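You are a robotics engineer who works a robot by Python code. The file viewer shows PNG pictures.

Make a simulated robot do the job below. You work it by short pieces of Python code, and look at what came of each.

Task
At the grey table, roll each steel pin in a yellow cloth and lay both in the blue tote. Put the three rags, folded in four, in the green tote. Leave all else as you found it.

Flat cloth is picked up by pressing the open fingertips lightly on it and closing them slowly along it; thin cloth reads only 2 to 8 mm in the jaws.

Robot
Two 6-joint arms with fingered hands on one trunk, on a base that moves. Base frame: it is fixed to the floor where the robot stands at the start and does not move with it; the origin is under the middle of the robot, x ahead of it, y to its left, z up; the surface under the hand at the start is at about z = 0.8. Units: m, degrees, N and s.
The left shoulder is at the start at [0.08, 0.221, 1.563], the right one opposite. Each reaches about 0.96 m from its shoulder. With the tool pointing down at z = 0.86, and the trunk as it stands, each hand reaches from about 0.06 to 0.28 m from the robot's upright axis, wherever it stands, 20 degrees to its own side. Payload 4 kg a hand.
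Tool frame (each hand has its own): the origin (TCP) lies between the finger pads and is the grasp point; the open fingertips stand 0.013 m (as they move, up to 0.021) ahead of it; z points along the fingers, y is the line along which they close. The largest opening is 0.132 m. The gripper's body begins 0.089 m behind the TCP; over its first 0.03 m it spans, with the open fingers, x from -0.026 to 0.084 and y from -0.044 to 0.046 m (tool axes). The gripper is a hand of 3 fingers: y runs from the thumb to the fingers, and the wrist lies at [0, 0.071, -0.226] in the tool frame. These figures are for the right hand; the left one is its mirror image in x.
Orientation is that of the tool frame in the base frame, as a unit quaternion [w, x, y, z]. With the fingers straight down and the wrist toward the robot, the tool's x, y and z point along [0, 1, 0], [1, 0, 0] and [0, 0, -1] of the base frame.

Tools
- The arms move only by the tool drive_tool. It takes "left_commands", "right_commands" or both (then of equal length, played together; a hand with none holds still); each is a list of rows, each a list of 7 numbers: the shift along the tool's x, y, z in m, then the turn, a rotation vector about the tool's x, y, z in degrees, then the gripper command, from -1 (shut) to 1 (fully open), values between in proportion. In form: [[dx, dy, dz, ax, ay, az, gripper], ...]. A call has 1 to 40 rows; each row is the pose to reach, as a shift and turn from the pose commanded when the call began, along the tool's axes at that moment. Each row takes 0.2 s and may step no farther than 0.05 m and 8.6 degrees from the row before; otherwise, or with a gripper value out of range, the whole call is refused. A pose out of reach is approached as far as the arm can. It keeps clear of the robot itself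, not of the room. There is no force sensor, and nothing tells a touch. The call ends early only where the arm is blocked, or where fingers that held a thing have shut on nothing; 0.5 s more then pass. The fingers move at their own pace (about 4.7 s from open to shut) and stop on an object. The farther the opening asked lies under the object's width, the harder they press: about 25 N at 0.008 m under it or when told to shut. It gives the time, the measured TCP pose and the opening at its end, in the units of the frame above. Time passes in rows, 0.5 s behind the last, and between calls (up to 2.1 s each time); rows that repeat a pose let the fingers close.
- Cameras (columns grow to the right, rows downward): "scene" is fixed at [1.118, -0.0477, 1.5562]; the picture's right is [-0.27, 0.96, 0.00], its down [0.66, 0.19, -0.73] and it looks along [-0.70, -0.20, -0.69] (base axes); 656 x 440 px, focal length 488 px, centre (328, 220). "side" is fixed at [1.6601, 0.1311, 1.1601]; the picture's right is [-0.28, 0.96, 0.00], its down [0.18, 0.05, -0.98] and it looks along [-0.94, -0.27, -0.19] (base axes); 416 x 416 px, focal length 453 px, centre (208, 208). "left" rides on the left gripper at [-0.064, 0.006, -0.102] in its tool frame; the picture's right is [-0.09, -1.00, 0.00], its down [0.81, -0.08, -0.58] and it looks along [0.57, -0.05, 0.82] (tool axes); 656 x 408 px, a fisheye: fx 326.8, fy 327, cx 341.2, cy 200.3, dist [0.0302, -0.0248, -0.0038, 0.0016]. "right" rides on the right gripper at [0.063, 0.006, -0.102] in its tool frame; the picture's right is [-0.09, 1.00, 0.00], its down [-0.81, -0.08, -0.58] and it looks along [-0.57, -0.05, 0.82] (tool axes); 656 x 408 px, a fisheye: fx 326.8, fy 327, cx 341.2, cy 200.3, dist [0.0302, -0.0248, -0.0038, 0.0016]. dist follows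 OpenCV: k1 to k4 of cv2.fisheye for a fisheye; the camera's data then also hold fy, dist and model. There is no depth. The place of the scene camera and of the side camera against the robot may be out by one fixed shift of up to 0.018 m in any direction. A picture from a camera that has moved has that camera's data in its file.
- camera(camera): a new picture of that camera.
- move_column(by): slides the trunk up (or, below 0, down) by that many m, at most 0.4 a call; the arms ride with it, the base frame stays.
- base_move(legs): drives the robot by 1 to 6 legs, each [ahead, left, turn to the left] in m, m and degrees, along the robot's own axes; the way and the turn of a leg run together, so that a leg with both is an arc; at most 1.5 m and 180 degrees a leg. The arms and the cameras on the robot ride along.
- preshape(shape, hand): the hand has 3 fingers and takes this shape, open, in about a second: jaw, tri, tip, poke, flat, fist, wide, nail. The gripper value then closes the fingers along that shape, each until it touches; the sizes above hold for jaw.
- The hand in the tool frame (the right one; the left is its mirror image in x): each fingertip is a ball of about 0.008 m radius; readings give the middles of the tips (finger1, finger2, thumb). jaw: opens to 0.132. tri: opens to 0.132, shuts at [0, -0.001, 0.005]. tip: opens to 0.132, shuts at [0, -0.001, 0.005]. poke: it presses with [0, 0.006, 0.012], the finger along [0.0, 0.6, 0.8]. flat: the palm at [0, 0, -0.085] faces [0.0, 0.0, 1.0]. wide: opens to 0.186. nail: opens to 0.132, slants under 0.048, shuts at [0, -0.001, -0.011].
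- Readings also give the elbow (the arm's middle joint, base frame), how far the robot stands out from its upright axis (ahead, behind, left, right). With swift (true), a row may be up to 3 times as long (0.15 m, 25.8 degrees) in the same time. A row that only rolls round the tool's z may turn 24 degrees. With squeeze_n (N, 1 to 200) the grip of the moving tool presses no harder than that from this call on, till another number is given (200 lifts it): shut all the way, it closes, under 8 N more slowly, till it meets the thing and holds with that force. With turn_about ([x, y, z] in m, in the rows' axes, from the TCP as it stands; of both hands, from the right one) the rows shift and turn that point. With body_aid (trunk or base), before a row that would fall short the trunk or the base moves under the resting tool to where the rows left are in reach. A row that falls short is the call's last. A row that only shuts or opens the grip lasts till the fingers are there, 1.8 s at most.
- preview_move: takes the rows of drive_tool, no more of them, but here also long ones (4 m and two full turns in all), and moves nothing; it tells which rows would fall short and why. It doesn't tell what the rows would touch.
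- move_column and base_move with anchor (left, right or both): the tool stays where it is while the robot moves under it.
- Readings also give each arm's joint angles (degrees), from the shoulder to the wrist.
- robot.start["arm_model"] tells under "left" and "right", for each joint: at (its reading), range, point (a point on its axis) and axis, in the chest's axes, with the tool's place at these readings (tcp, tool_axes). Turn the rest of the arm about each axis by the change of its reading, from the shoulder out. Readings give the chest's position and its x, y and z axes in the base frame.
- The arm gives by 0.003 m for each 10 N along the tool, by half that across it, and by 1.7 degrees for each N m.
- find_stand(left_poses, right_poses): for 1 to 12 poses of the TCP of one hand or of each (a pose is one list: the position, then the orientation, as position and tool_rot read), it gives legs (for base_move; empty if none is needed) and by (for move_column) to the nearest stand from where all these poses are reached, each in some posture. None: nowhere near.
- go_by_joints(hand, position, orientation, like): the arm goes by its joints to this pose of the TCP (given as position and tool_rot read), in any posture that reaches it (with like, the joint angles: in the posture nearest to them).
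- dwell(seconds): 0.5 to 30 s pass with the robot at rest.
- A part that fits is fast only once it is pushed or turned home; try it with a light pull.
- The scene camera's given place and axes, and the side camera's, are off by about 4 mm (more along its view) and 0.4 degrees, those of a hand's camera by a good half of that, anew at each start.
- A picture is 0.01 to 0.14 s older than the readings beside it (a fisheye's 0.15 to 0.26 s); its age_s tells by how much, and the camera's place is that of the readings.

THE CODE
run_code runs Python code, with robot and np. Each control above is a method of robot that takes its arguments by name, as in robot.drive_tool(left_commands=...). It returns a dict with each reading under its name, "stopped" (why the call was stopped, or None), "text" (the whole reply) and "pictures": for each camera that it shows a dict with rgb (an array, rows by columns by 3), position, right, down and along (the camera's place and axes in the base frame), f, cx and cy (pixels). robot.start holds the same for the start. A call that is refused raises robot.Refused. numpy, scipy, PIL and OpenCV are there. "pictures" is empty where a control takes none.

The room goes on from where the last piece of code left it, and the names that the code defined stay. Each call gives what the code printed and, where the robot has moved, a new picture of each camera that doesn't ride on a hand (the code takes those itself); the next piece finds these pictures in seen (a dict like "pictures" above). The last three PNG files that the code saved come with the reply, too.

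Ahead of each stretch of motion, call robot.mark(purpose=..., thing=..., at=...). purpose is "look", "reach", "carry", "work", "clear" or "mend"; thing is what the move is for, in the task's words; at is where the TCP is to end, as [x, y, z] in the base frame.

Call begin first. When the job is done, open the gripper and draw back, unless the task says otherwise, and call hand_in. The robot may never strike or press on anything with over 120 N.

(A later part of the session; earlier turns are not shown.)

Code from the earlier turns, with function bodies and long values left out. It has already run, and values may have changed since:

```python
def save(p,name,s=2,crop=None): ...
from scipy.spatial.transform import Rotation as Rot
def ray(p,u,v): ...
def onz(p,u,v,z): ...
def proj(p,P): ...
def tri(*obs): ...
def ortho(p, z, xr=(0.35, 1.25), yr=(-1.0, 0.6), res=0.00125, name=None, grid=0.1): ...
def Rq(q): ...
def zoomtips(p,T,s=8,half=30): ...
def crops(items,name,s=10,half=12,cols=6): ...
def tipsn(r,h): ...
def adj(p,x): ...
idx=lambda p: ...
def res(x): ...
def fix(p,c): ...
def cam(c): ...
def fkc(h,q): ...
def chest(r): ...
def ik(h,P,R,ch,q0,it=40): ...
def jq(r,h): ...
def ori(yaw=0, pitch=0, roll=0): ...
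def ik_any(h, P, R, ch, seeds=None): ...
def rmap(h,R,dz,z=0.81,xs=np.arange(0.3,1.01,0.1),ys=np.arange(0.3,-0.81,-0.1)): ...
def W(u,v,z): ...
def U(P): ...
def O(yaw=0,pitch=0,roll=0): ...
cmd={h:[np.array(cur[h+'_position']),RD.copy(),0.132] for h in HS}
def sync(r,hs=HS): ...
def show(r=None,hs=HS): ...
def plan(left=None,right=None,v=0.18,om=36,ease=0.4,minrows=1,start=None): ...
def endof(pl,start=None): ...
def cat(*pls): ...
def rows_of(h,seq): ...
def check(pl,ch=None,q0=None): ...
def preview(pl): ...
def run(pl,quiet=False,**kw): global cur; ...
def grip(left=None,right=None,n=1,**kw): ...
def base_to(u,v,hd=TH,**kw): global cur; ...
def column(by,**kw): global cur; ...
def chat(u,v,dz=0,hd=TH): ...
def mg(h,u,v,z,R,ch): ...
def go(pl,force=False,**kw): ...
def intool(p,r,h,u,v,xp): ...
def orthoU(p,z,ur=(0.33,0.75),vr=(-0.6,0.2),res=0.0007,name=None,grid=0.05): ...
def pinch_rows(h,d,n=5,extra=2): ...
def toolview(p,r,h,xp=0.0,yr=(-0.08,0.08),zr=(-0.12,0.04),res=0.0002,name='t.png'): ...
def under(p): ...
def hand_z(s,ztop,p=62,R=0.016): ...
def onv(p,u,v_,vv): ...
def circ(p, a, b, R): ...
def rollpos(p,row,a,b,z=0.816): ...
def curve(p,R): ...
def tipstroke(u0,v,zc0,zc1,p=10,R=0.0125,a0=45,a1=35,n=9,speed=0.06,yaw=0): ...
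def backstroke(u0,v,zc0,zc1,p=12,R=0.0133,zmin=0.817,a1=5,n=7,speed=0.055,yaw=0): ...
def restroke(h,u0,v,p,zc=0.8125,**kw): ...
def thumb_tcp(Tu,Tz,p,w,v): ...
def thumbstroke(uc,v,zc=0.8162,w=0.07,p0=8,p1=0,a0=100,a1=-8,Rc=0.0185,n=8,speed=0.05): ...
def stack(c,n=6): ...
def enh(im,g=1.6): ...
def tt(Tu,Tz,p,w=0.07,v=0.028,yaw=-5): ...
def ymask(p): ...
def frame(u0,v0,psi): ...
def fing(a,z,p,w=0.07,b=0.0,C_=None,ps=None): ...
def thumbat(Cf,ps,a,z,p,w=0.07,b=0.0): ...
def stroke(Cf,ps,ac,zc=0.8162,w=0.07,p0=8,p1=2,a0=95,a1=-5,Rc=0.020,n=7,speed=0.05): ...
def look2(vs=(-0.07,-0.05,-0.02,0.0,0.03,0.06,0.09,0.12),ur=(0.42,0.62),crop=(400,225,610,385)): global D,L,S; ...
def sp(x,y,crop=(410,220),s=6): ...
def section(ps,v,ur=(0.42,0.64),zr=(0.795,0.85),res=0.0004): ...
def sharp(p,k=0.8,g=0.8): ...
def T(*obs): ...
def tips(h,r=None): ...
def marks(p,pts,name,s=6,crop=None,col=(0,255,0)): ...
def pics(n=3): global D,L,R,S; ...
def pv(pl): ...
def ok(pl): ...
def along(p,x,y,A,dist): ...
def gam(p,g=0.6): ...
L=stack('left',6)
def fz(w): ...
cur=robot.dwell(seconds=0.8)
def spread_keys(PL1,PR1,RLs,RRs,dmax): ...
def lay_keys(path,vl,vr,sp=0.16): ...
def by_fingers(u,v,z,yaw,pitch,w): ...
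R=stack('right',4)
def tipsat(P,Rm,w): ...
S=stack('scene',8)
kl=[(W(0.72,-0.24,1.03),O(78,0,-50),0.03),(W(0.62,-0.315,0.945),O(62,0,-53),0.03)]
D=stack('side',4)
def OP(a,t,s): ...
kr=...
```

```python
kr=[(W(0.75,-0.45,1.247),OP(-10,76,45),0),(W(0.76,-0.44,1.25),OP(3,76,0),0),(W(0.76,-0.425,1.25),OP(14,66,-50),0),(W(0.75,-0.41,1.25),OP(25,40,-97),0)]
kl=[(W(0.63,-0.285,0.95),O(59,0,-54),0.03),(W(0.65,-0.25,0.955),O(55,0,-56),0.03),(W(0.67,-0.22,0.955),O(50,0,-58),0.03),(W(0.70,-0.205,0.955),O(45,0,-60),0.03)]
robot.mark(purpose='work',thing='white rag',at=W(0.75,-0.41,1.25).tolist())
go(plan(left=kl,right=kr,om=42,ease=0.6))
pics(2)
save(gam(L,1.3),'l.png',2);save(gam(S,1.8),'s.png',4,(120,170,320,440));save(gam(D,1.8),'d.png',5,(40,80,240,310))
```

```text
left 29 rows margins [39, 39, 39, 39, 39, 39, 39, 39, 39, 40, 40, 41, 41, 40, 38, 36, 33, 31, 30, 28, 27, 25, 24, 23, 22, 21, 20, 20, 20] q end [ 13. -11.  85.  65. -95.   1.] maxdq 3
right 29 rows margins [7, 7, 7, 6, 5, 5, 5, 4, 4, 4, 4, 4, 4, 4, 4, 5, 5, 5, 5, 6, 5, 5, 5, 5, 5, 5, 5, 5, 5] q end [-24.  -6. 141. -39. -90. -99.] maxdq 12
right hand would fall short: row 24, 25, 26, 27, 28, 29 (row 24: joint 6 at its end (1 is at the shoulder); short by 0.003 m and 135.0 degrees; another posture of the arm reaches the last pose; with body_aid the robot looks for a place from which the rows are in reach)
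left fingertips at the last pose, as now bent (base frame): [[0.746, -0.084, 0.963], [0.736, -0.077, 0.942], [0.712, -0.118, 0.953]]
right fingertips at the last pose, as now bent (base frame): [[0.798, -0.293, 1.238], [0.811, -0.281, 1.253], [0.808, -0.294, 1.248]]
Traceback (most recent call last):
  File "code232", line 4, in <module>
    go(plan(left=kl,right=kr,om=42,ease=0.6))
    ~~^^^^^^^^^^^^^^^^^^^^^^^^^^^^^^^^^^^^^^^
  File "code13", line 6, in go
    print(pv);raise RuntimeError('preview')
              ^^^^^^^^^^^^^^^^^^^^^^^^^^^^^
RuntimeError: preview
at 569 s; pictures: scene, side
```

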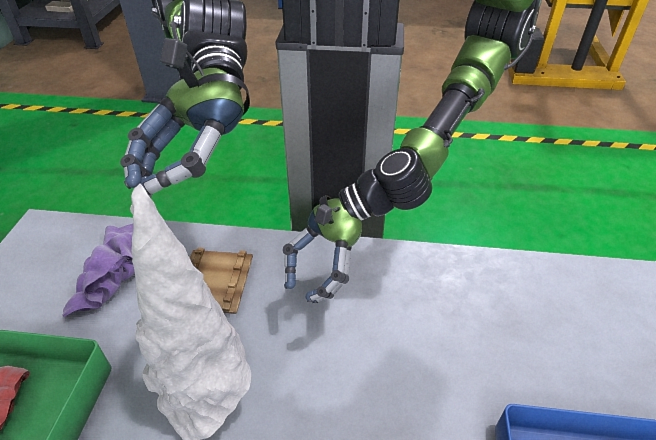

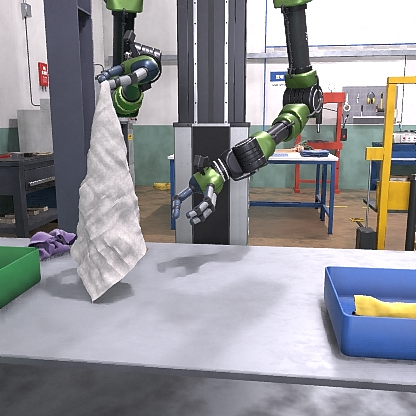

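```python
_rows_of=rows_of
def rows_of(h,rows):
    o=np.array(_rows_of(h,rows),float)
    for i in range(1,len(o)):
        r=o[i,3:6];n=np.linalg.norm(r)
        if n>90:
            alt=r*(1-360/n)
            if np.linalg.norm(alt-o[i-1,3:6])<np.linalg.norm(r-o[i-1,3:6]): o[i,3:6]=alt
    return o.tolist()
pl=plan(left=kl,right=kr,om=42,ease=0.6)
a=np.array(rows_of('right',pl['right']));print(np.linalg.norm(np.diff(a[:,3:6],axis=0),axis=1).round(1))
robot.mark(purpose='work',thing='white rag',at=W(0.75,-0.41,1.25).tolist())
go(pl)
pics(2)
save(gam(L,1.3),'l.png',2);save(gam(S,1.8),'s.png',4,(120,170,320,440));save(gam(D,1.8),'d.png',5,(40,80,240,310))
```

```text
[4.2 7.  8.3 8.3 8.3 8.3 8.3 8.3 8.3 8.3 8.3 8.3 8.3 8.3 8.3 8.3 8.3 8.3
 8.3 8.4 8.6 8.7 8.7 8.8 8.9 7.3 4.4 1.4]
left 29 rows margins [39, 39, 39, 39, 39, 39, 39, 39, 39, 40, 40, 41, 41, 40, 38, 36, 33, 31, 30, 28, 27, 25, 24, 23, 22, 21, 20, 20, 20] q end [ 13. -11.  85.  65. -95.   1.] maxdq 3
right 29 rows margins [7, 7, 7, 6, 5, 5, 5, 4, 4, 4, 4, 4, 4, 4, 4, 5, 5, 5, 5, 6, 5, 5, 5, 5, 5, 5, 5, 5, 5] q end [-24.  -6. 141. -39. -90. -99.] maxdq 12
NOTE ["left joints allow a turn about the tool's z of: [170.0, -150.0]", "right joints allow a turn about the tool's z of: [30.0, -60.0]"]
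t 575.7 stopped None base [0.3008, -0.2602, 9.1] chest z 1.5775
  left uvz [ 0.7003 -0.2062  0.9551] err mm [ 0.3 -1.2  0.1] deg [-0.   0.3  0.3] w 0.0299 tips [[-0.0121, 0.0236, 0.0056], [0.0114, 0.0228, 0.005], [-0.0001, -0.0245, 0.0035]] q [12.6, -11.4, 0.0, 84.8, 65.1, -94.3, 0.6]
  right uvz [ 0.7489 -0.4101  1.2496] err mm [-1.1 -0.1 -0.4] deg [-0.  -0.2  0.1] w 0.0 tips [[0.0118, 0.0009, 0.0052], [-0.012, 0.0013, 0.0064], [-0.0005, -0.006, 0.004]] q [-24.9, -6.5, 0.0, 141.8, -40.0, -89.6, -98.5]
at 576 s; pictures: scene, side, l.png, s.png, d.png
```

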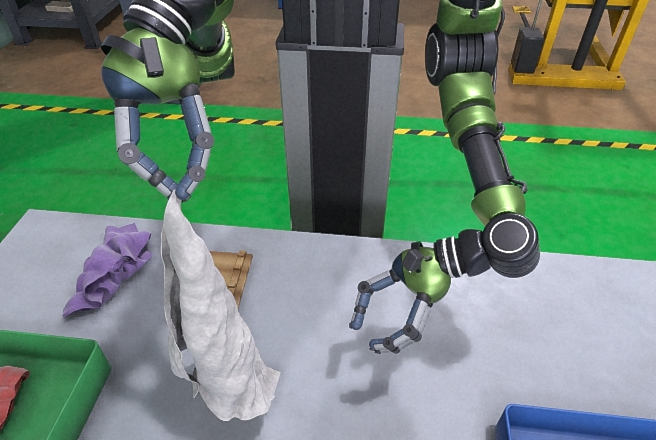

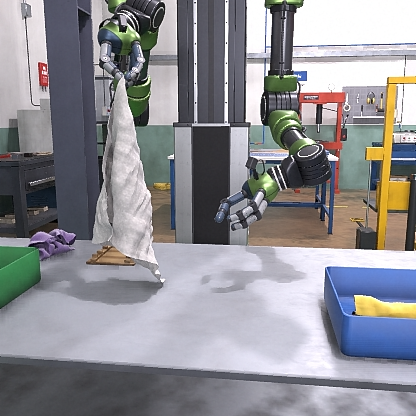

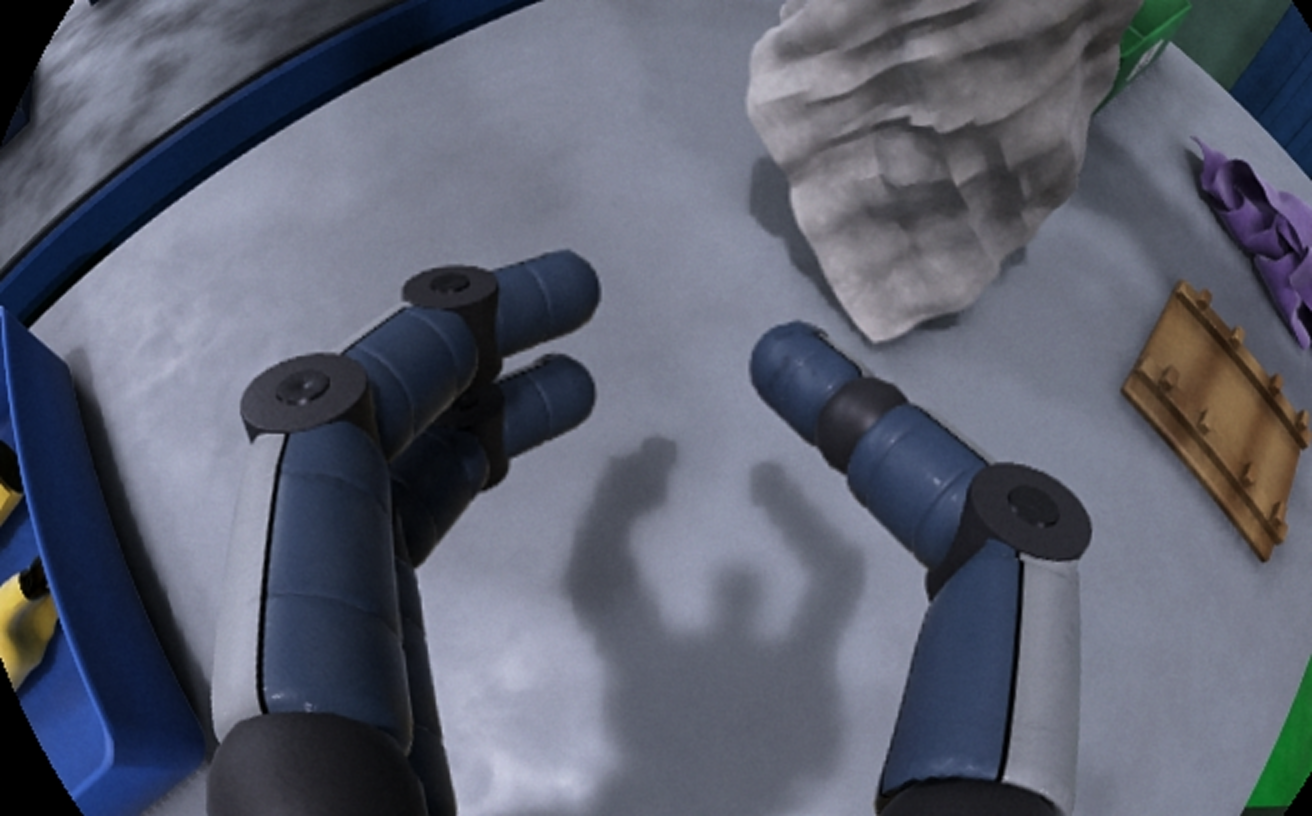

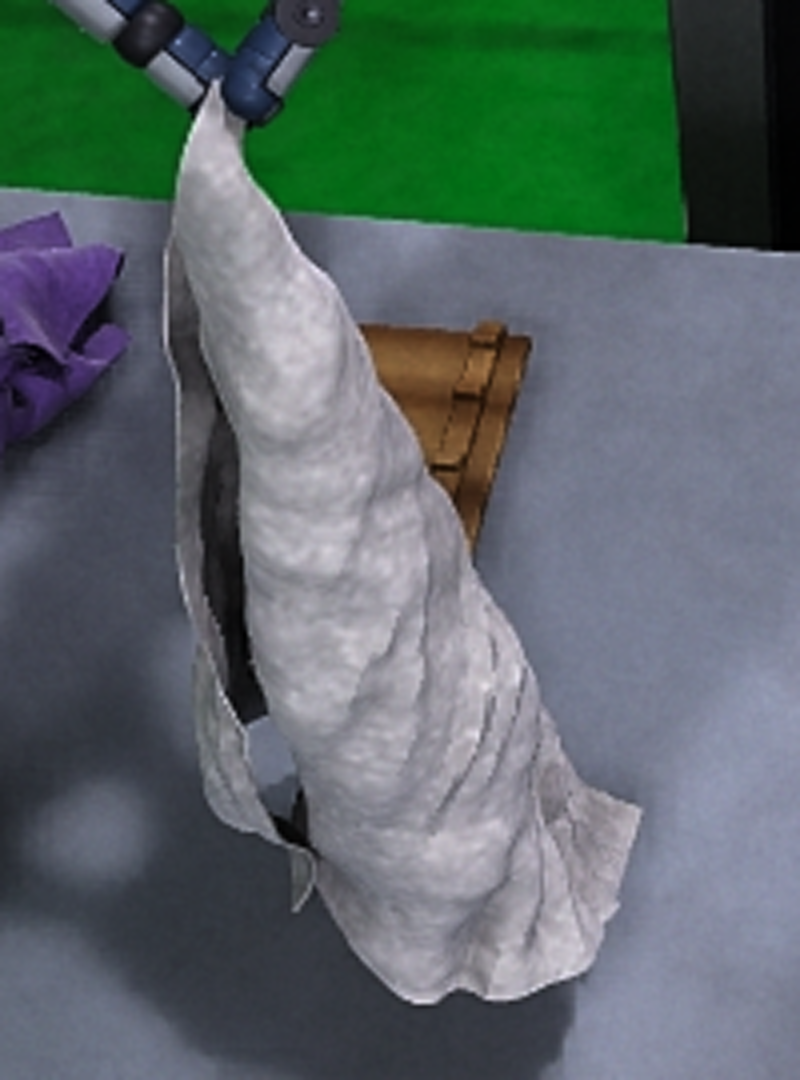

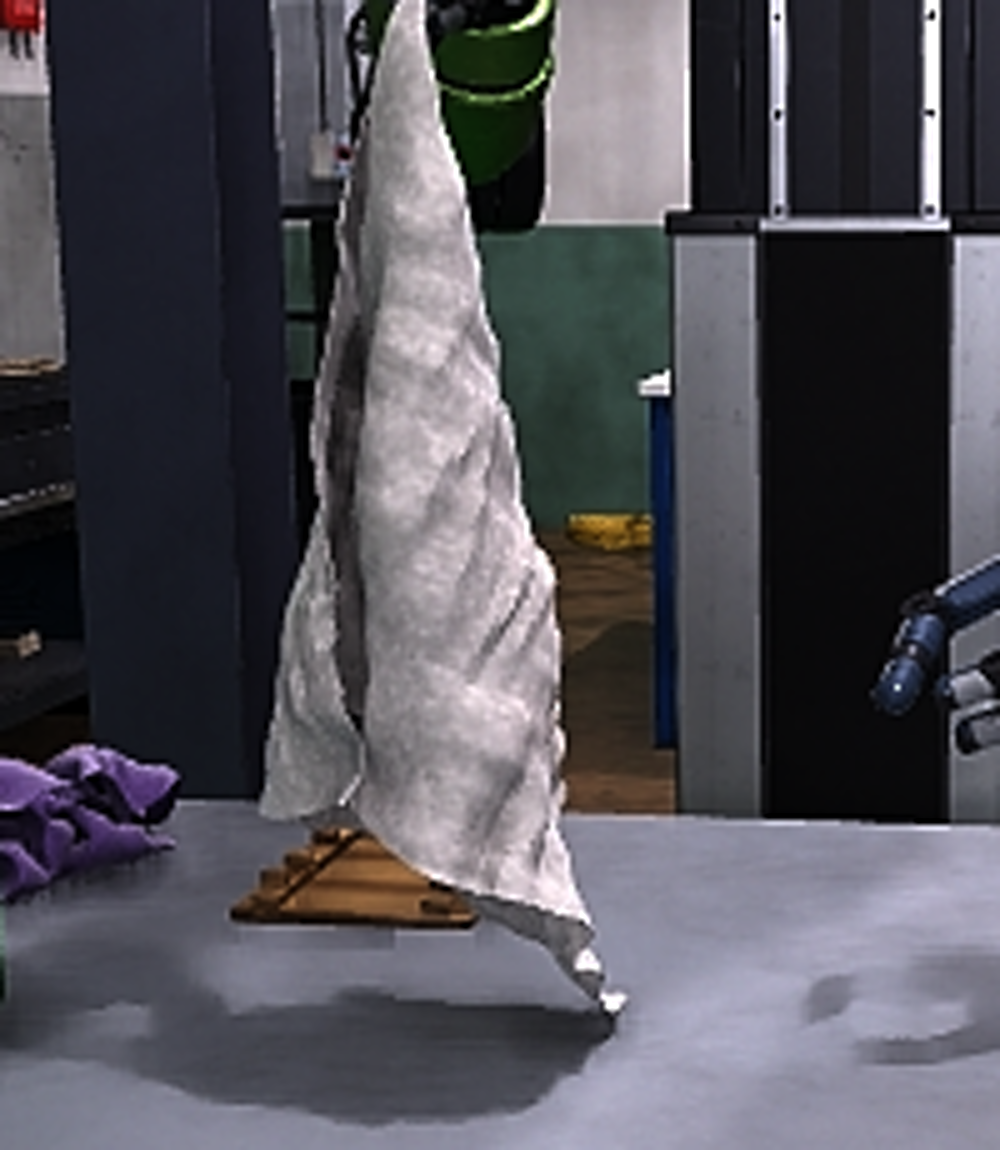

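```python
pics(4)
save(gam(R,1.3),'r.png',2);save(gam(S,1.8),'s.png',7,(150,300,300,440));save(gam(D,1.8),'d.png',9,(80,180,190,300))
```

```text
at 576 s; pictures: r.png, s.png, d.png
```

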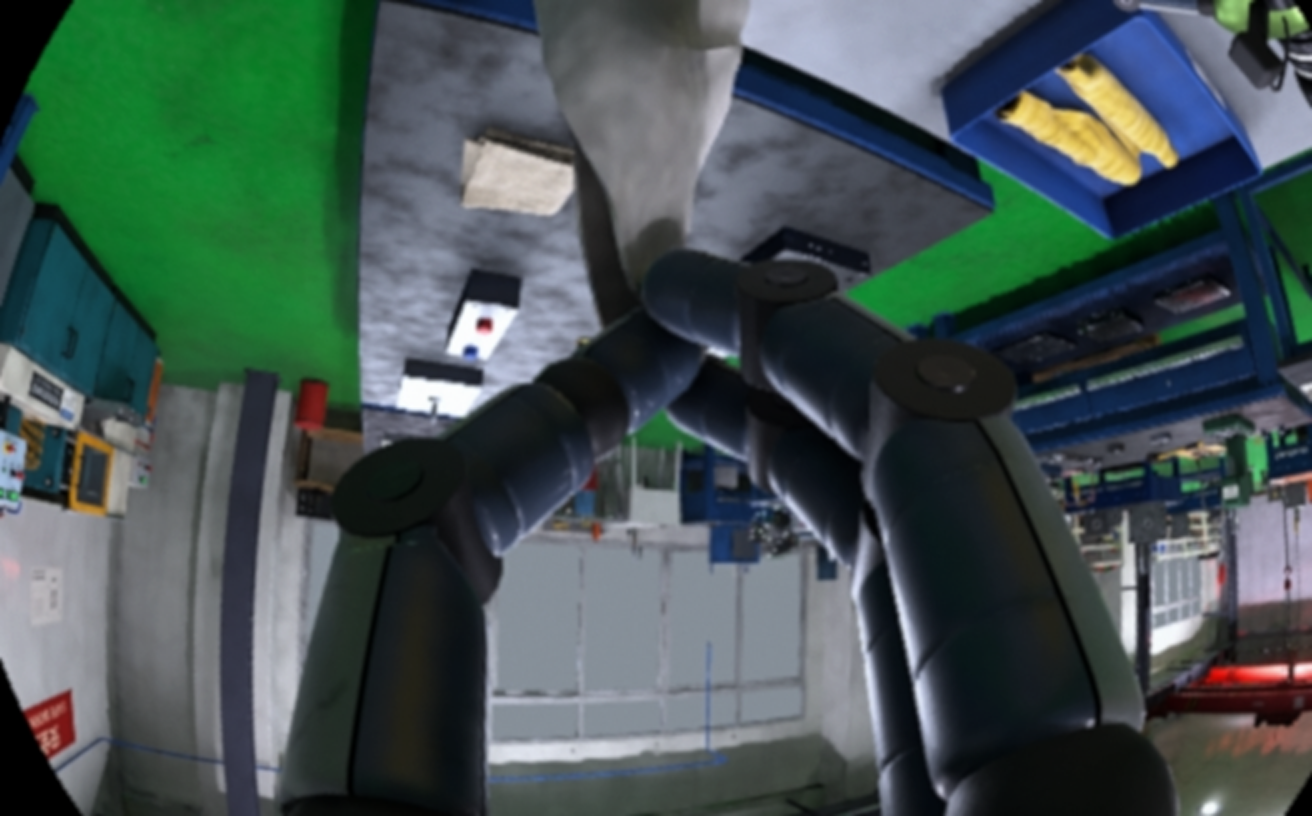

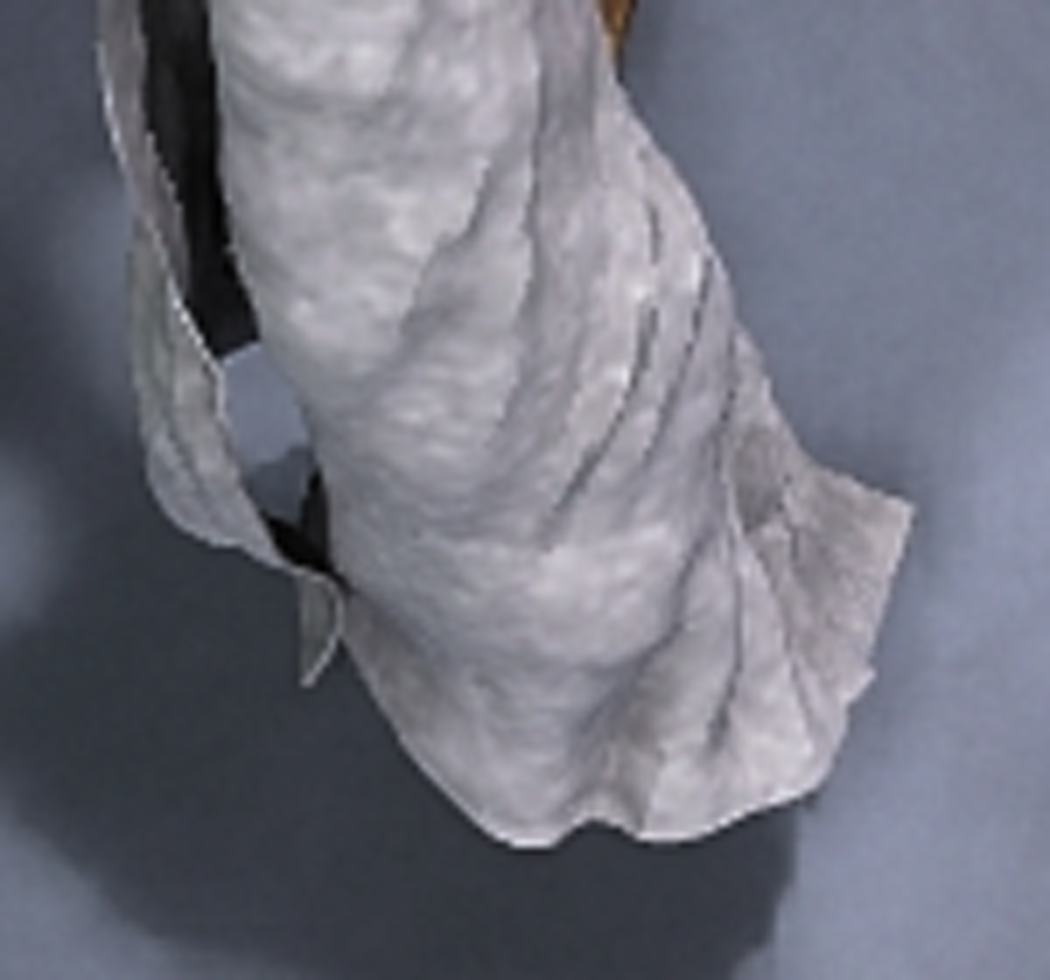

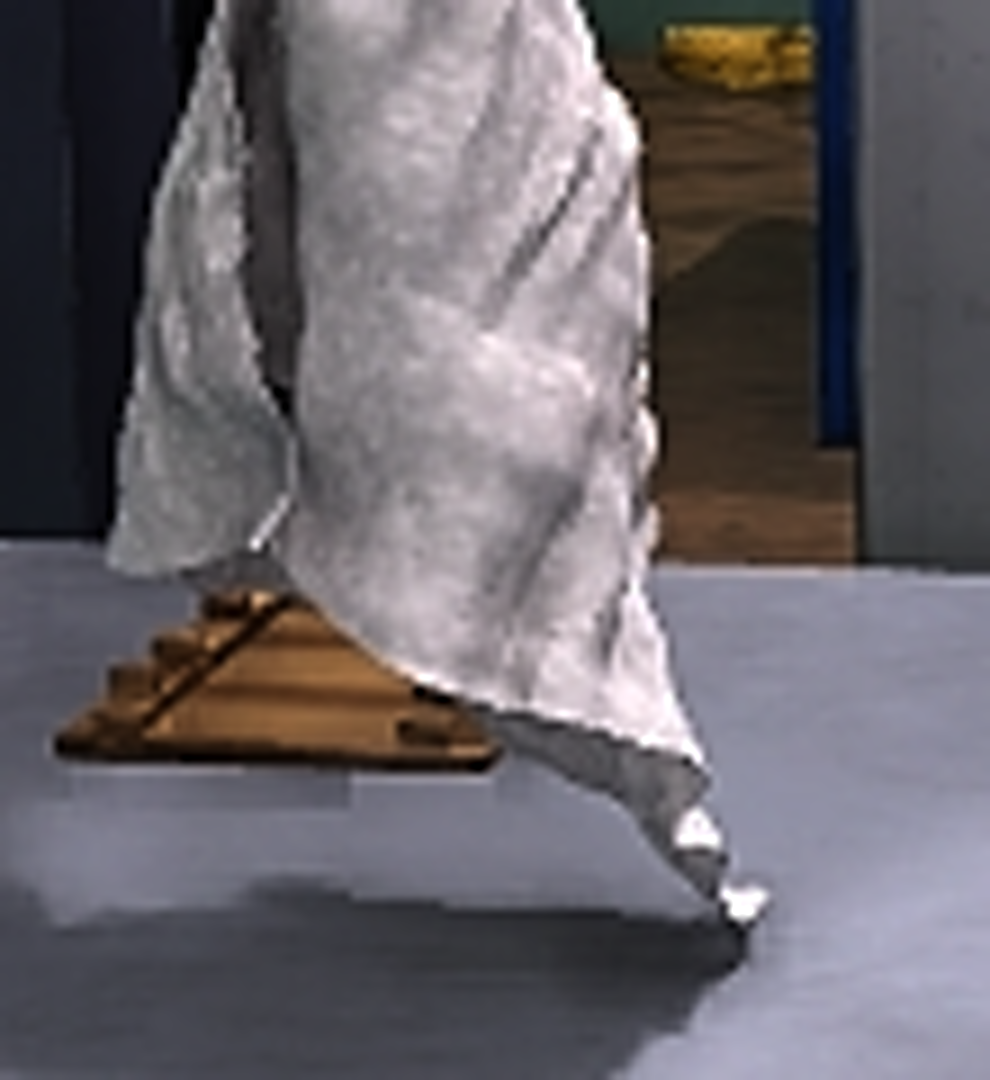

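```python
T((S,193.8,398),(D,108.3,240.8));T((S,198.8,387),(D,112,235.5));T((S,196,382),(D,112.5,229));T((S,181.5,352),(D,107,205))
T((S,172,368),(D,92,243.5));T((S,280.5,373),(D,165,280),(L,437,171))
def curve3(pa,ptsa,pb,ptsb,zr=(0.8,1.15)):
    c=np.array(ptsb,float);c=np.vstack([np.linspace(a,b,30) for a,b in zip(c[:-1],c[1:])]);o=[]
    for hx in ptsa:
        zs=np.arange(*zr,0.001);P=np.array([onz(pa,*hx,z) for z in zs]);q=proj(pb,P)
        d=np.linalg.norm(q[:,None]-c[None],axis=2).min(1);i=d.argmin();o.append(P[i]);print(hx,U(P[i]).round(3),round(d[i],1))
    return o
for z in (0.9,0.92,0.94,0.96): print(z,[U(onz(S,*p,z))[:2].round(3).tolist() for p in ((193.8,398),(198.8,387),(196,382),(190,380.5),(186,370),(182,360),(172,368),(178,377))])
print(U(S['position']),U(D['position']))
```

```text
[ 0.8124 -0.4374  0.9276] [0.0002 0.0002]
[ 0.7999 -0.4333  0.9356] [0.0002 0.0002]
[ 0.7997 -0.4331  0.9494] [0.0011 0.0011]
[ 0.7838 -0.4489  0.9959] [0.0013 0.0013]
[ 0.761  -0.4925  0.9058] [0.0003 0.0003]
[ 0.6992 -0.3475  0.8088] [0.001  0.0007 0.0007]
0.9 [[0.8, -0.447], [0.783, -0.445], [0.776, -0.452], [0.774, -0.461], [0.759, -0.473], [0.743, -0.484], [0.758, -0.495], [0.771, -0.481]]
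0.92 [[0.809, -0.44], [0.792, -0.438], [0.785, -0.445], [0.784, -0.454], [0.769, -0.465], [0.754, -0.476], [0.768, -0.486], [0.781, -0.473]]
0.94 [[0.818, -0.433], [0.802, -0.432], [0.795, -0.438], [0.794, -0.447], [0.779, -0.457], [0.765, -0.468], [0.779, -0.478], [0.791, -0.465]]
0.96 [[0.827, -0.426], [0.812, -0.425], [0.805, -0.431], [0.804, -0.439], [0.79, -0.45], [0.776, -0.46], [0.789, -0.47], [0.801, -0.457]]
[ 1.10394449 -0.21656609  1.56486299] [ 1.66660449 -0.12475368  1.1666696 ]
at 576 s; pictures: none, as the robot has not moved
```

```python
kr=[(W(0.76,-0.41,1.255),OP(14,62,-50),0),(W(0.765,-0.405,1.26),OP(4,74,0),0),(W(0.765,-0.40,1.262),OP(-2,58,48),0),(W(0.755,-0.39,1.265),O(-102,0,18),0)]
kl=[(W(0.68,-0.215,0.958),O(50,0,-60),0.03),(W(0.655,-0.235,0.96),O(57,0,-60),0.03),(W(0.63,-0.265,0.963),O(65,0,-60),0.03),(W(0.61,-0.30,0.965),O(72,0,-60),0.03)]
pl=plan(left=kl,right=kr,om=42,ease=0.6)
q=jq(cur,'right');ch=chest(cur)
for P,Rm,w in pl['right'][::3]:
    q,e,m=ik('right',P,Rm,ch,q);print(q.round())
check(pl)
print(robot.preview_move(**{h+'_commands':rows_of(h,pl[h][:40]) for h in pl})['text'][:200])
```

```text
[-24.  -6. 141. -39. -90. -97.]
[-24.  -7. 141. -40. -94. -78.]
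[ -26.   -8.  140.  -39. -100.  -52.]
[ -26.   -9.  140.  -31. -103.  -27.]
[ -24.  -10.  141.  -19. -102.   -3.]
[-23. -11. 141.  -8. -98.  20.]
[ -20.   -7.  141.    6. -102.   42.]
[ -16.   -4.  141.   19. -101.   63.]
[ -16.    3.  139.   23. -107.   91.]
[ -14.   10.  135.   28. -109.  117.]
[ -12.   12.  133.   31. -109.  128.]
left 31 rows margins [20, 20, 21, 22, 23, 24, 25, 26, 27, 29, 31, 33, 35, 37, 39, 40, 39, 38, 37, 36, 36, 35, 35, 34, 34, 34, 34, 34, 34, 34, 34] q end [-41. -32. 100.  82. -20.  21.] maxdq 4
right 31 rows margins [5, 5, 5, 5, 5, 5, 5, 6, 6, 6, 5, 5, 5, 5, 5, 5, 5, 5, 5, 4, 5, 5, 5, 6, 7, 6, 6, 5, 5, 5, 5] q end [ -13.   12.  134.   31. -109.  129.] maxdq 9
every row is in reach
left fingertips at the last pose, as now bent (base frame): [[0.664, -0.183, 0.973], [0.652, -0.181, 0.952], [0.649, -0.229, 0.963]]
right fingertips at the last pose, as now ben
at 576 s; pictures: scene, side
```

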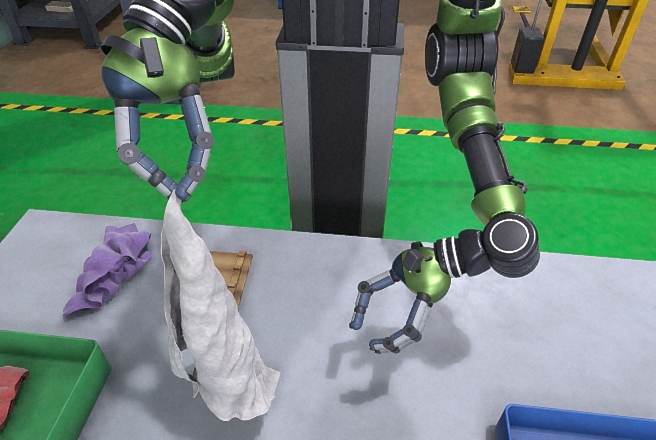

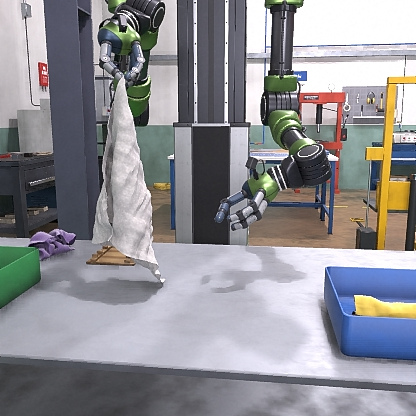

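```python
kl=[(W(0.68,-0.215,0.958),O(49,0,-60),0.03),(W(0.66,-0.23,0.96),O(54,0,-59),0.03),(W(0.64,-0.255,0.963),O(59,0,-58),0.03),(W(0.625,-0.28,0.965),O(64,0,-58),0.03)]
robot.mark(purpose='work',thing='white rag',at=W(0.755,-0.39,1.265).tolist())
go(plan(left=kl,right=kr,om=42,ease=0.6))
pics(2)
save(gam(L,1.1),'l.png',2);save(gam(R,1.1),'r.png',2);save(gam(D,1.8),'d.png',5,(40,60,240,310))
```

```text
left 31 rows margins [20, 20, 21, 22, 22, 23, 24, 25, 26, 27, 28, 30, 31, 32, 34, 36, 38, 40, 40, 39, 39, 38, 37, 37, 37, 36, 36, 36, 35, 35, 35] q end [-20. -30. 101.  75. -47.  17.] maxdq 2
right 31 rows margins [5, 5, 5, 5, 5, 5, 5, 6, 6, 6, 5, 5, 5, 5, 5, 5, 5, 5, 5, 4, 5, 5, 5, 6, 7, 6, 6, 5, 5, 5, 5] q end [ -13.   12.  134.   31. -109.  129.] maxdq 9
NOTE ["left joints allow a turn about the tool's z of: [280.0, -60.0]", "right joints allow a turn about the tool's z of: [50.0, -10.0]"]
t 582.7 stopped None base [0.3008, -0.2602, 9.1] chest z 1.5775
  left uvz [ 0.6258 -0.2813  0.9649] err mm [ 0.8 -1.3 -0.1] deg [-0.   0.2  0.1] w 0.0299 tips [[-0.0121, 0.0236, 0.0056], [0.0114, 0.0228, 0.005], [-0.0001, -0.0245, 0.0035]] q [-20.2, -30.1, 0.0, 100.8, 74.8, -47.5, 17.3]
  right uvz [ 0.7532 -0.3898  1.2654] err mm [-1.8  0.2  0.4] deg [-0.1 -0.1  0.3] w 0.0 tips [[0.0118, 0.0009, 0.0052], [-0.012, 0.0013, 0.0064], [-0.0001, -0.0053, 0.0037]] q [-13.1, 11.7, 0.0, 134.3, 30.4, -109.3, 128.5]
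at 584 s; pictures: scene, side, l.png, r.png, d.png
```

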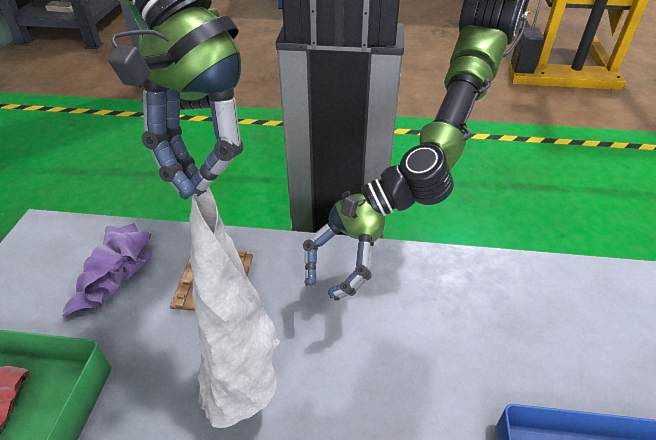

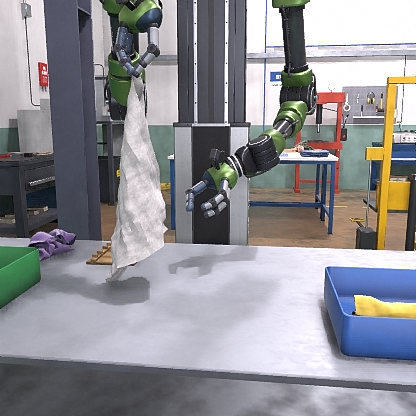

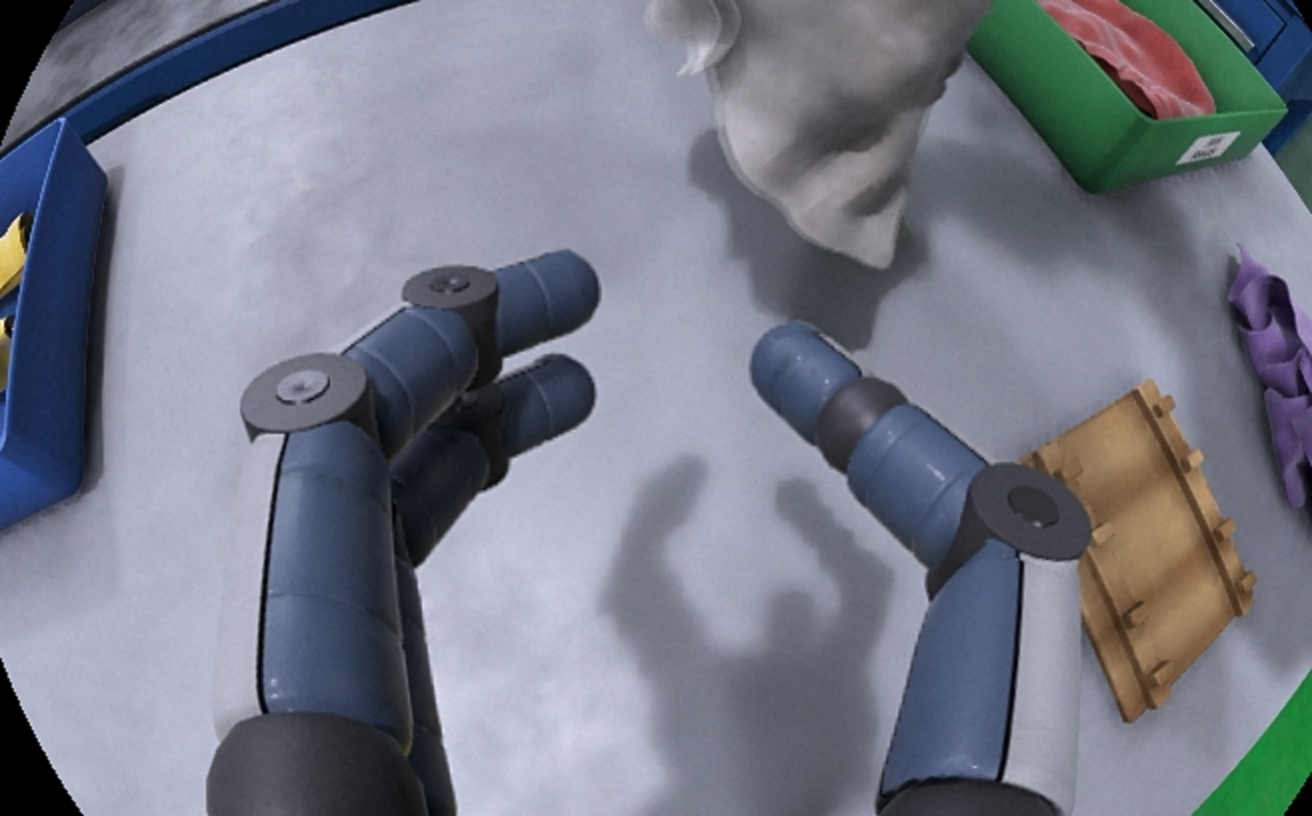

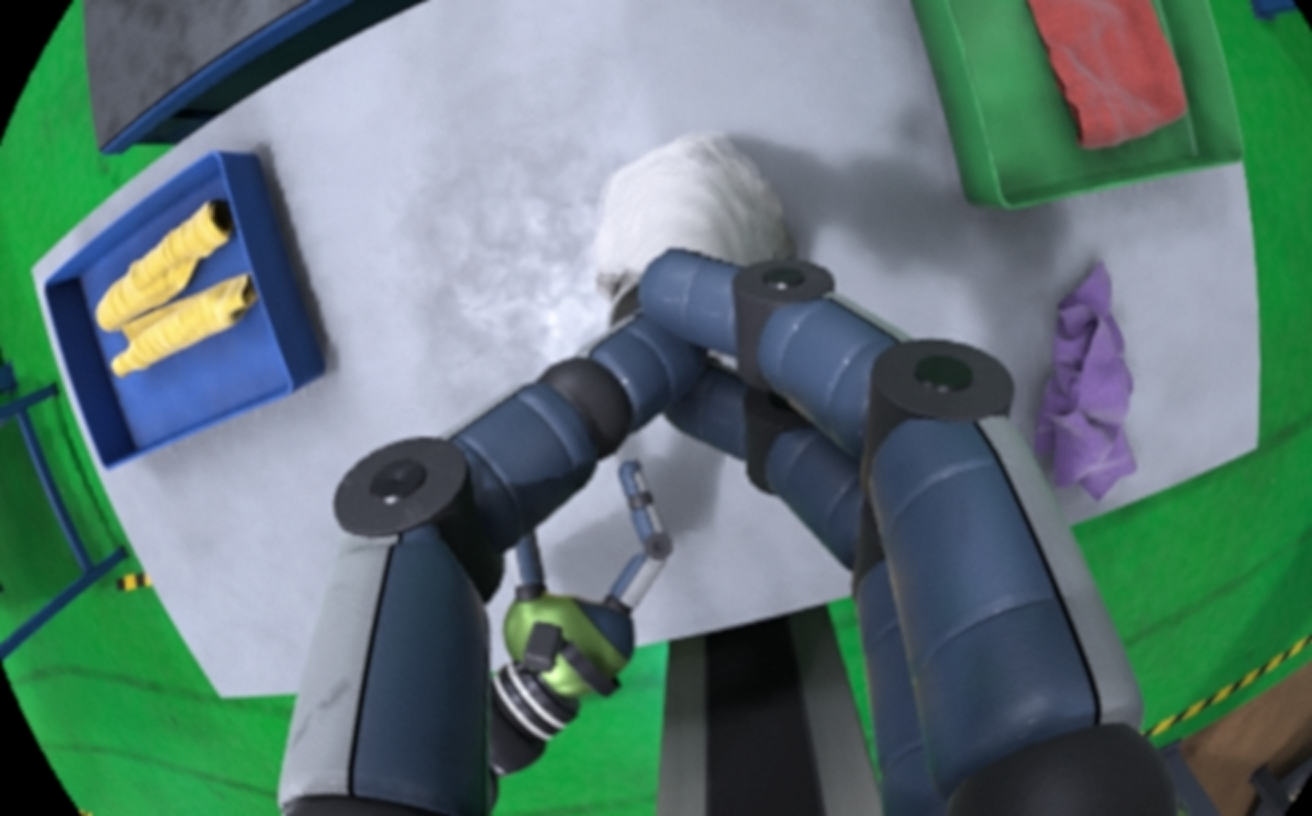

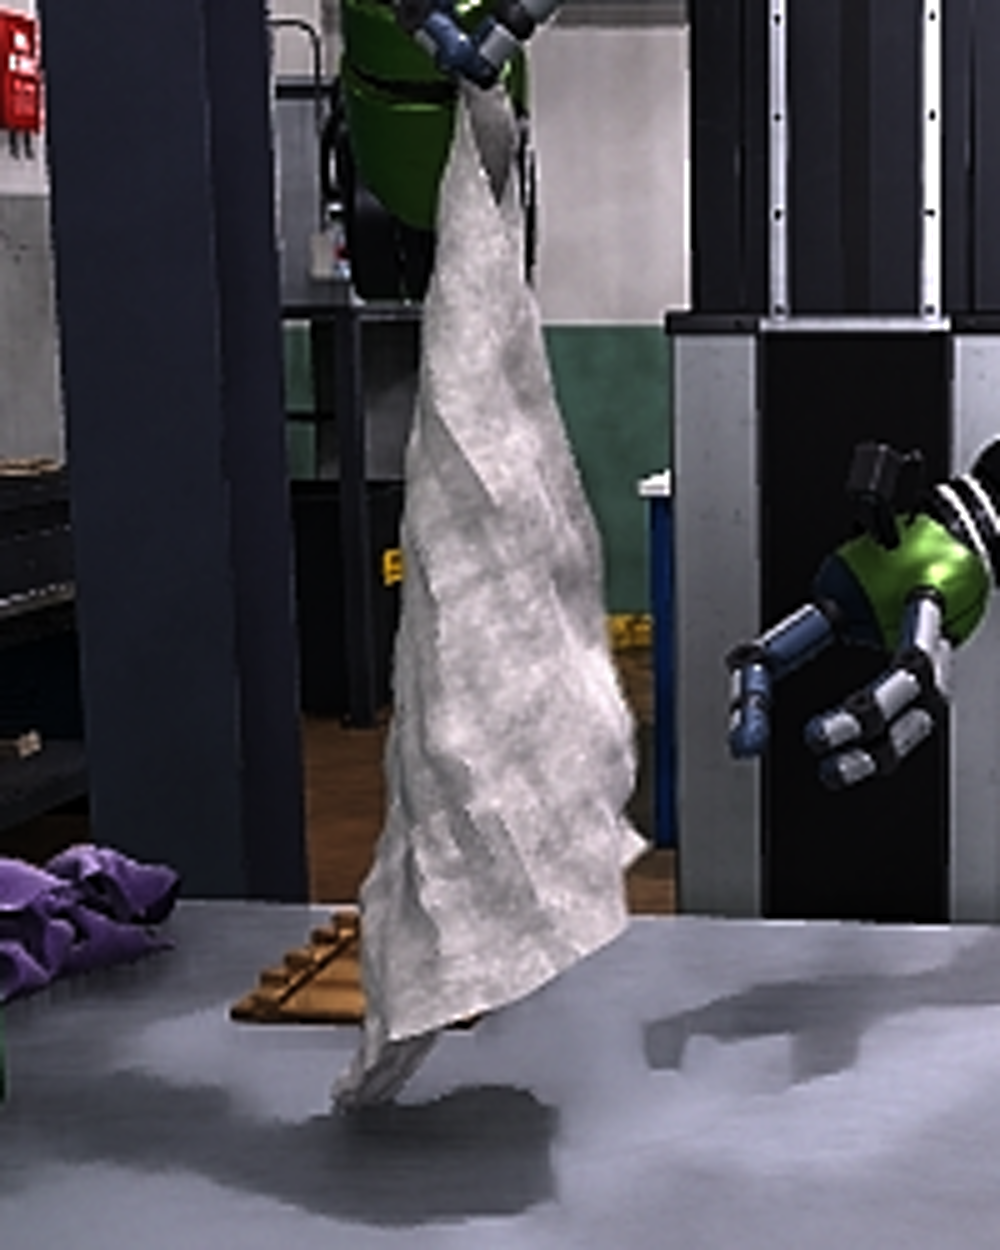

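```python
for i in range(5): cam('side')
pics(4)
save(gam(L,1.1),'l.png',7,(290,0,450,110));save(gam(S,1.8),'s.png',9,(215,290,315,400));save(gam(D,1.8),'d.png',10,(120,170,220,270))
```

```text
at 584 s; pictures: l.png, s.png, d.png
```

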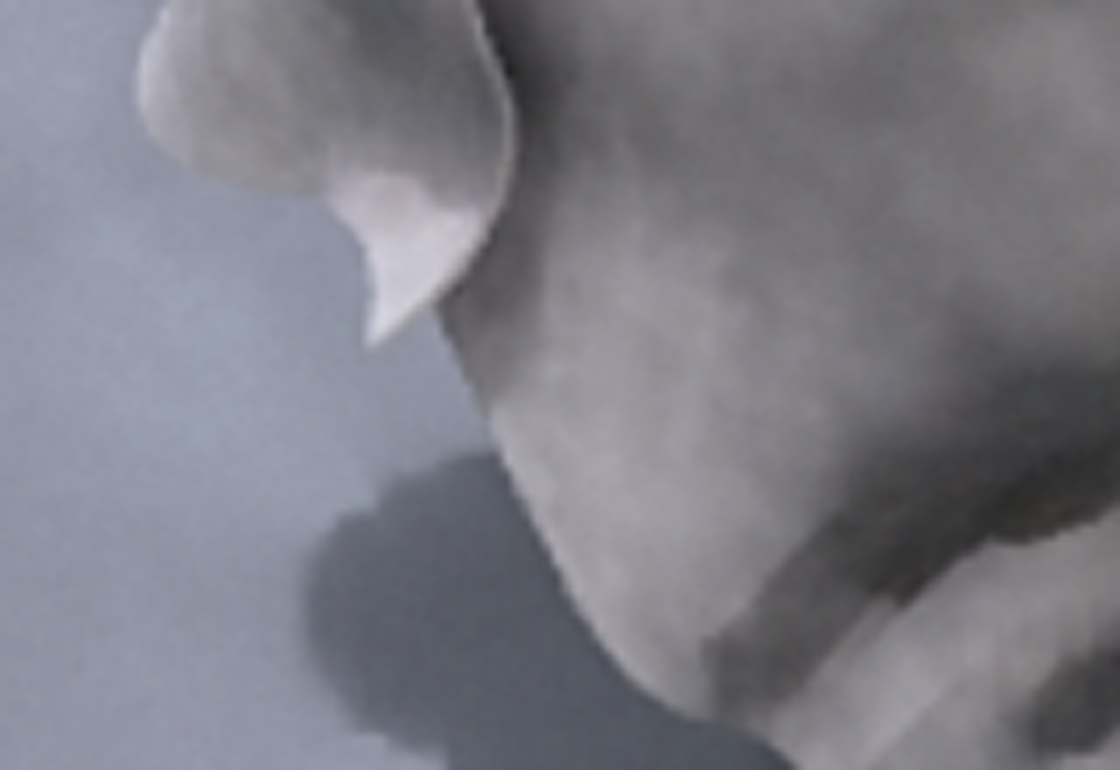

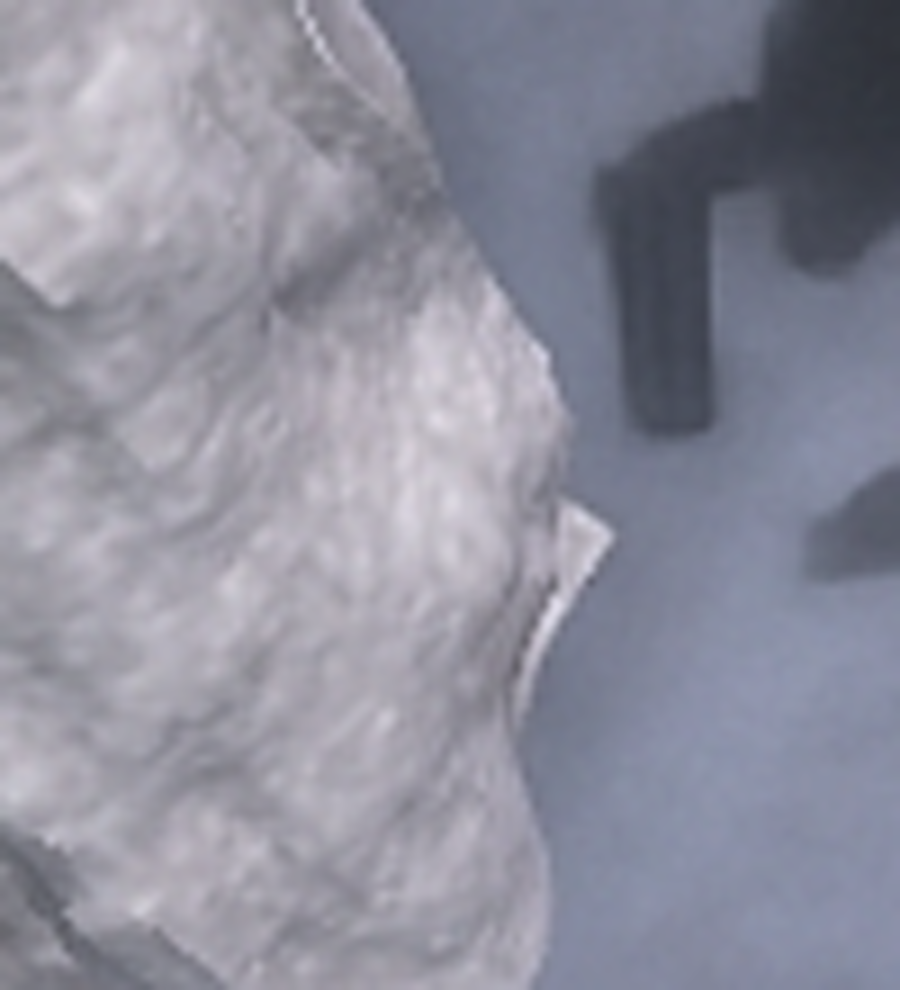

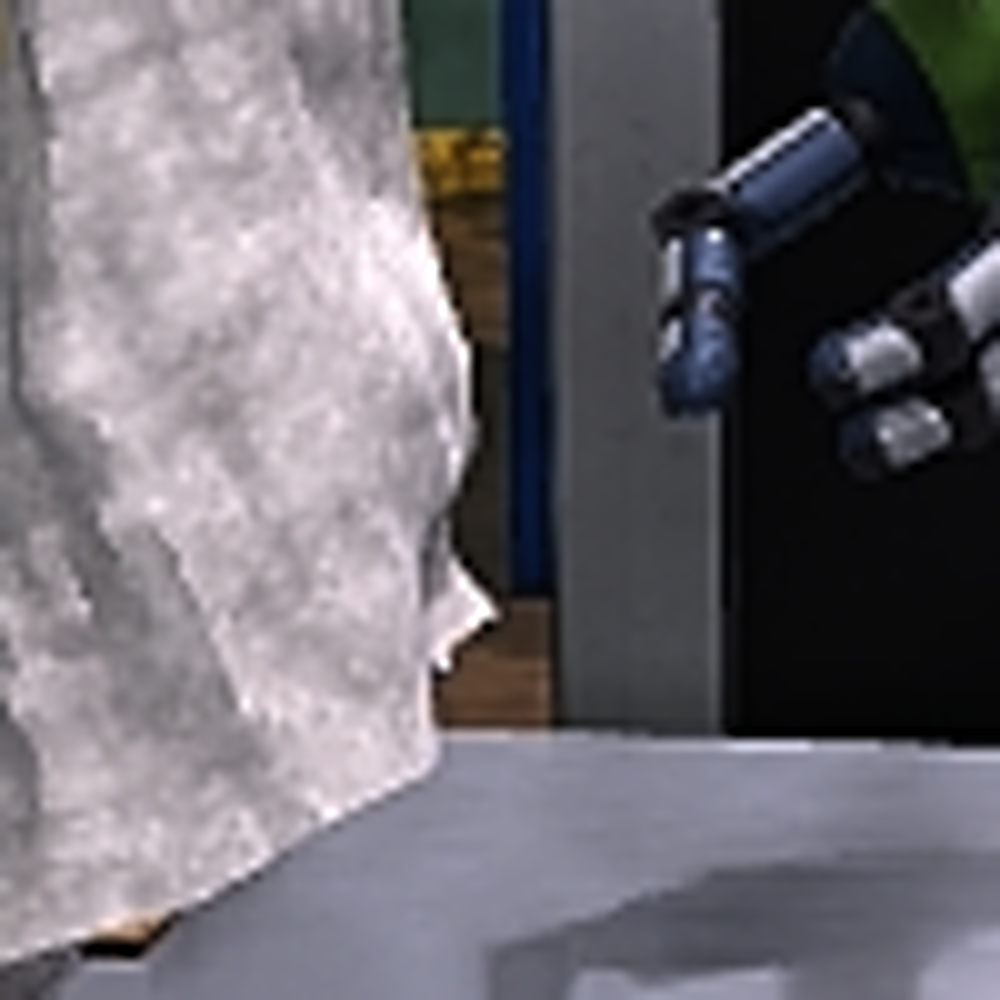

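```python
Lc=L
T((L,343,50),(S,283.2,349.7),(D,169.8,231.3))
T((L,343,50),(S,283.2,349.7))
print('upper hem');T((L,353,42.5),(S,277.5,345.5),(D,165,226))
print('lower hem');T((L,337,28),(D,164.3,237));T((L,337,28),(S,274,361));T((L,311,15),(S,276,390),(D,163.7,246))
for px in ((363,20),(358,0),(361,30),(352,43),(370,40),(385,30),(385,60)):
    print(px,[U(onz(L,*px,z))[:2].round(3).tolist() for z in (0.90,0.92,0.94,0.96,0.98)])
print(U(L['position']))
```

```text
[ 0.7259 -0.3295  0.9304] [0.0008 0.0002 0.0006]
[ 0.726  -0.3297  0.9308] [0.0005 0.0005]
upper hem
[ 0.7246 -0.3376  0.9391] [0.0027 0.0006 0.003 ]
lower hem
[ 0.7543 -0.3366  0.9253] [0.0019 0.0019]
[ 0.7476 -0.3368  0.9323] [0.0019 0.0019]
[ 0.7849 -0.3299  0.9164] [0.0024 0.0023 0.0031]
(363, 20) [[0.79, -0.38], [0.766, -0.365], [0.742, -0.351], [0.718, -0.336], [0.693, -0.322]]
(358, 0) [[0.822, -0.39], [0.794, -0.374], [0.766, -0.358], [0.738, -0.343], [0.71, -0.327]]
(361, 30) [[0.777, -0.372], [0.755, -0.358], [0.732, -0.344], [0.709, -0.331], [0.686, -0.317]]
(352, 43) [[0.763, -0.357], [0.742, -0.345], [0.721, -0.333], [0.7, -0.321], [0.679, -0.31]]
(370, 40) [[0.763, -0.373], [0.742, -0.359], [0.721, -0.346], [0.7, -0.332], [0.679, -0.318]]
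(385, 30) [[0.772, -0.392], [0.75, -0.376], [0.728, -0.36], [0.706, -0.344], [0.684, -0.328]]
(385, 60) [[0.737, -0.374], [0.719, -0.36], [0.701, -0.346], [0.683, -0.332], [0.665, -0.318]]
[ 0.5804246  -0.25414425  1.07316243]
at 584 s; pictures: none, as the robot has not moved
```

```python
Rg=O(46,22,-60);print(U(Rg.T).round(2))
C=W(0.741,-0.341,0.935);Pg=C-0.005*Rg[:,2];Ppre=Pg-0.042*Rg[:,2]+0.003*Rg[:,1]
robot.mark(purpose='reach',thing='white rag',at=Pg.tolist())
go(plan(left=[(Ppre,Rg,0.022,0.12)]))
pics(4)
def tipsL(P,Rm,w): return tipsat(P,Rm,w)
marks(dict(L,rgb=gam(L,1.0)),tipsat(Pg,Rg,0.022)+[C,W(0.726,-0.3295,0.9305)],'l.png',4,(210,20,510,280));save(gam(S,1.8),'s.png',7,(215,270,345,400));save(gam(D,1.8),'d.png',10,(120,170,220,270))
```

```text
[[-0.13  0.58 -0.8 ]
 [ 0.64  0.67  0.37]
 [ 0.75 -0.47 -0.46]]
left 6 rows margins [36, 39, 42, 46, 49, 50] q end [-20. -16.  92.  55. -58.   8.] maxdq 5
NOTE ["left joints allow a turn about the tool's z of: [230.0, -100.0]"]
t 585.9 stopped None base [0.3008, -0.2602, 9.1] chest z 1.5775
  left uvz [ 0.7086 -0.3184  0.9584] err mm [ 1.1 -1.3  0.5] deg [-0.2 -0.2  0.3] w 0.0234 tips [[-0.0119, 0.0189, 0.0045], [0.0123, 0.0195, 0.0048], [-0.0004, -0.0206, 0.0038]] q [-19.6, -15.9, 0.0, 92.2, 55.3, -56.9, 7.9]
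at 586 s; pictures: scene, side, l.png, s.png, d.png
```

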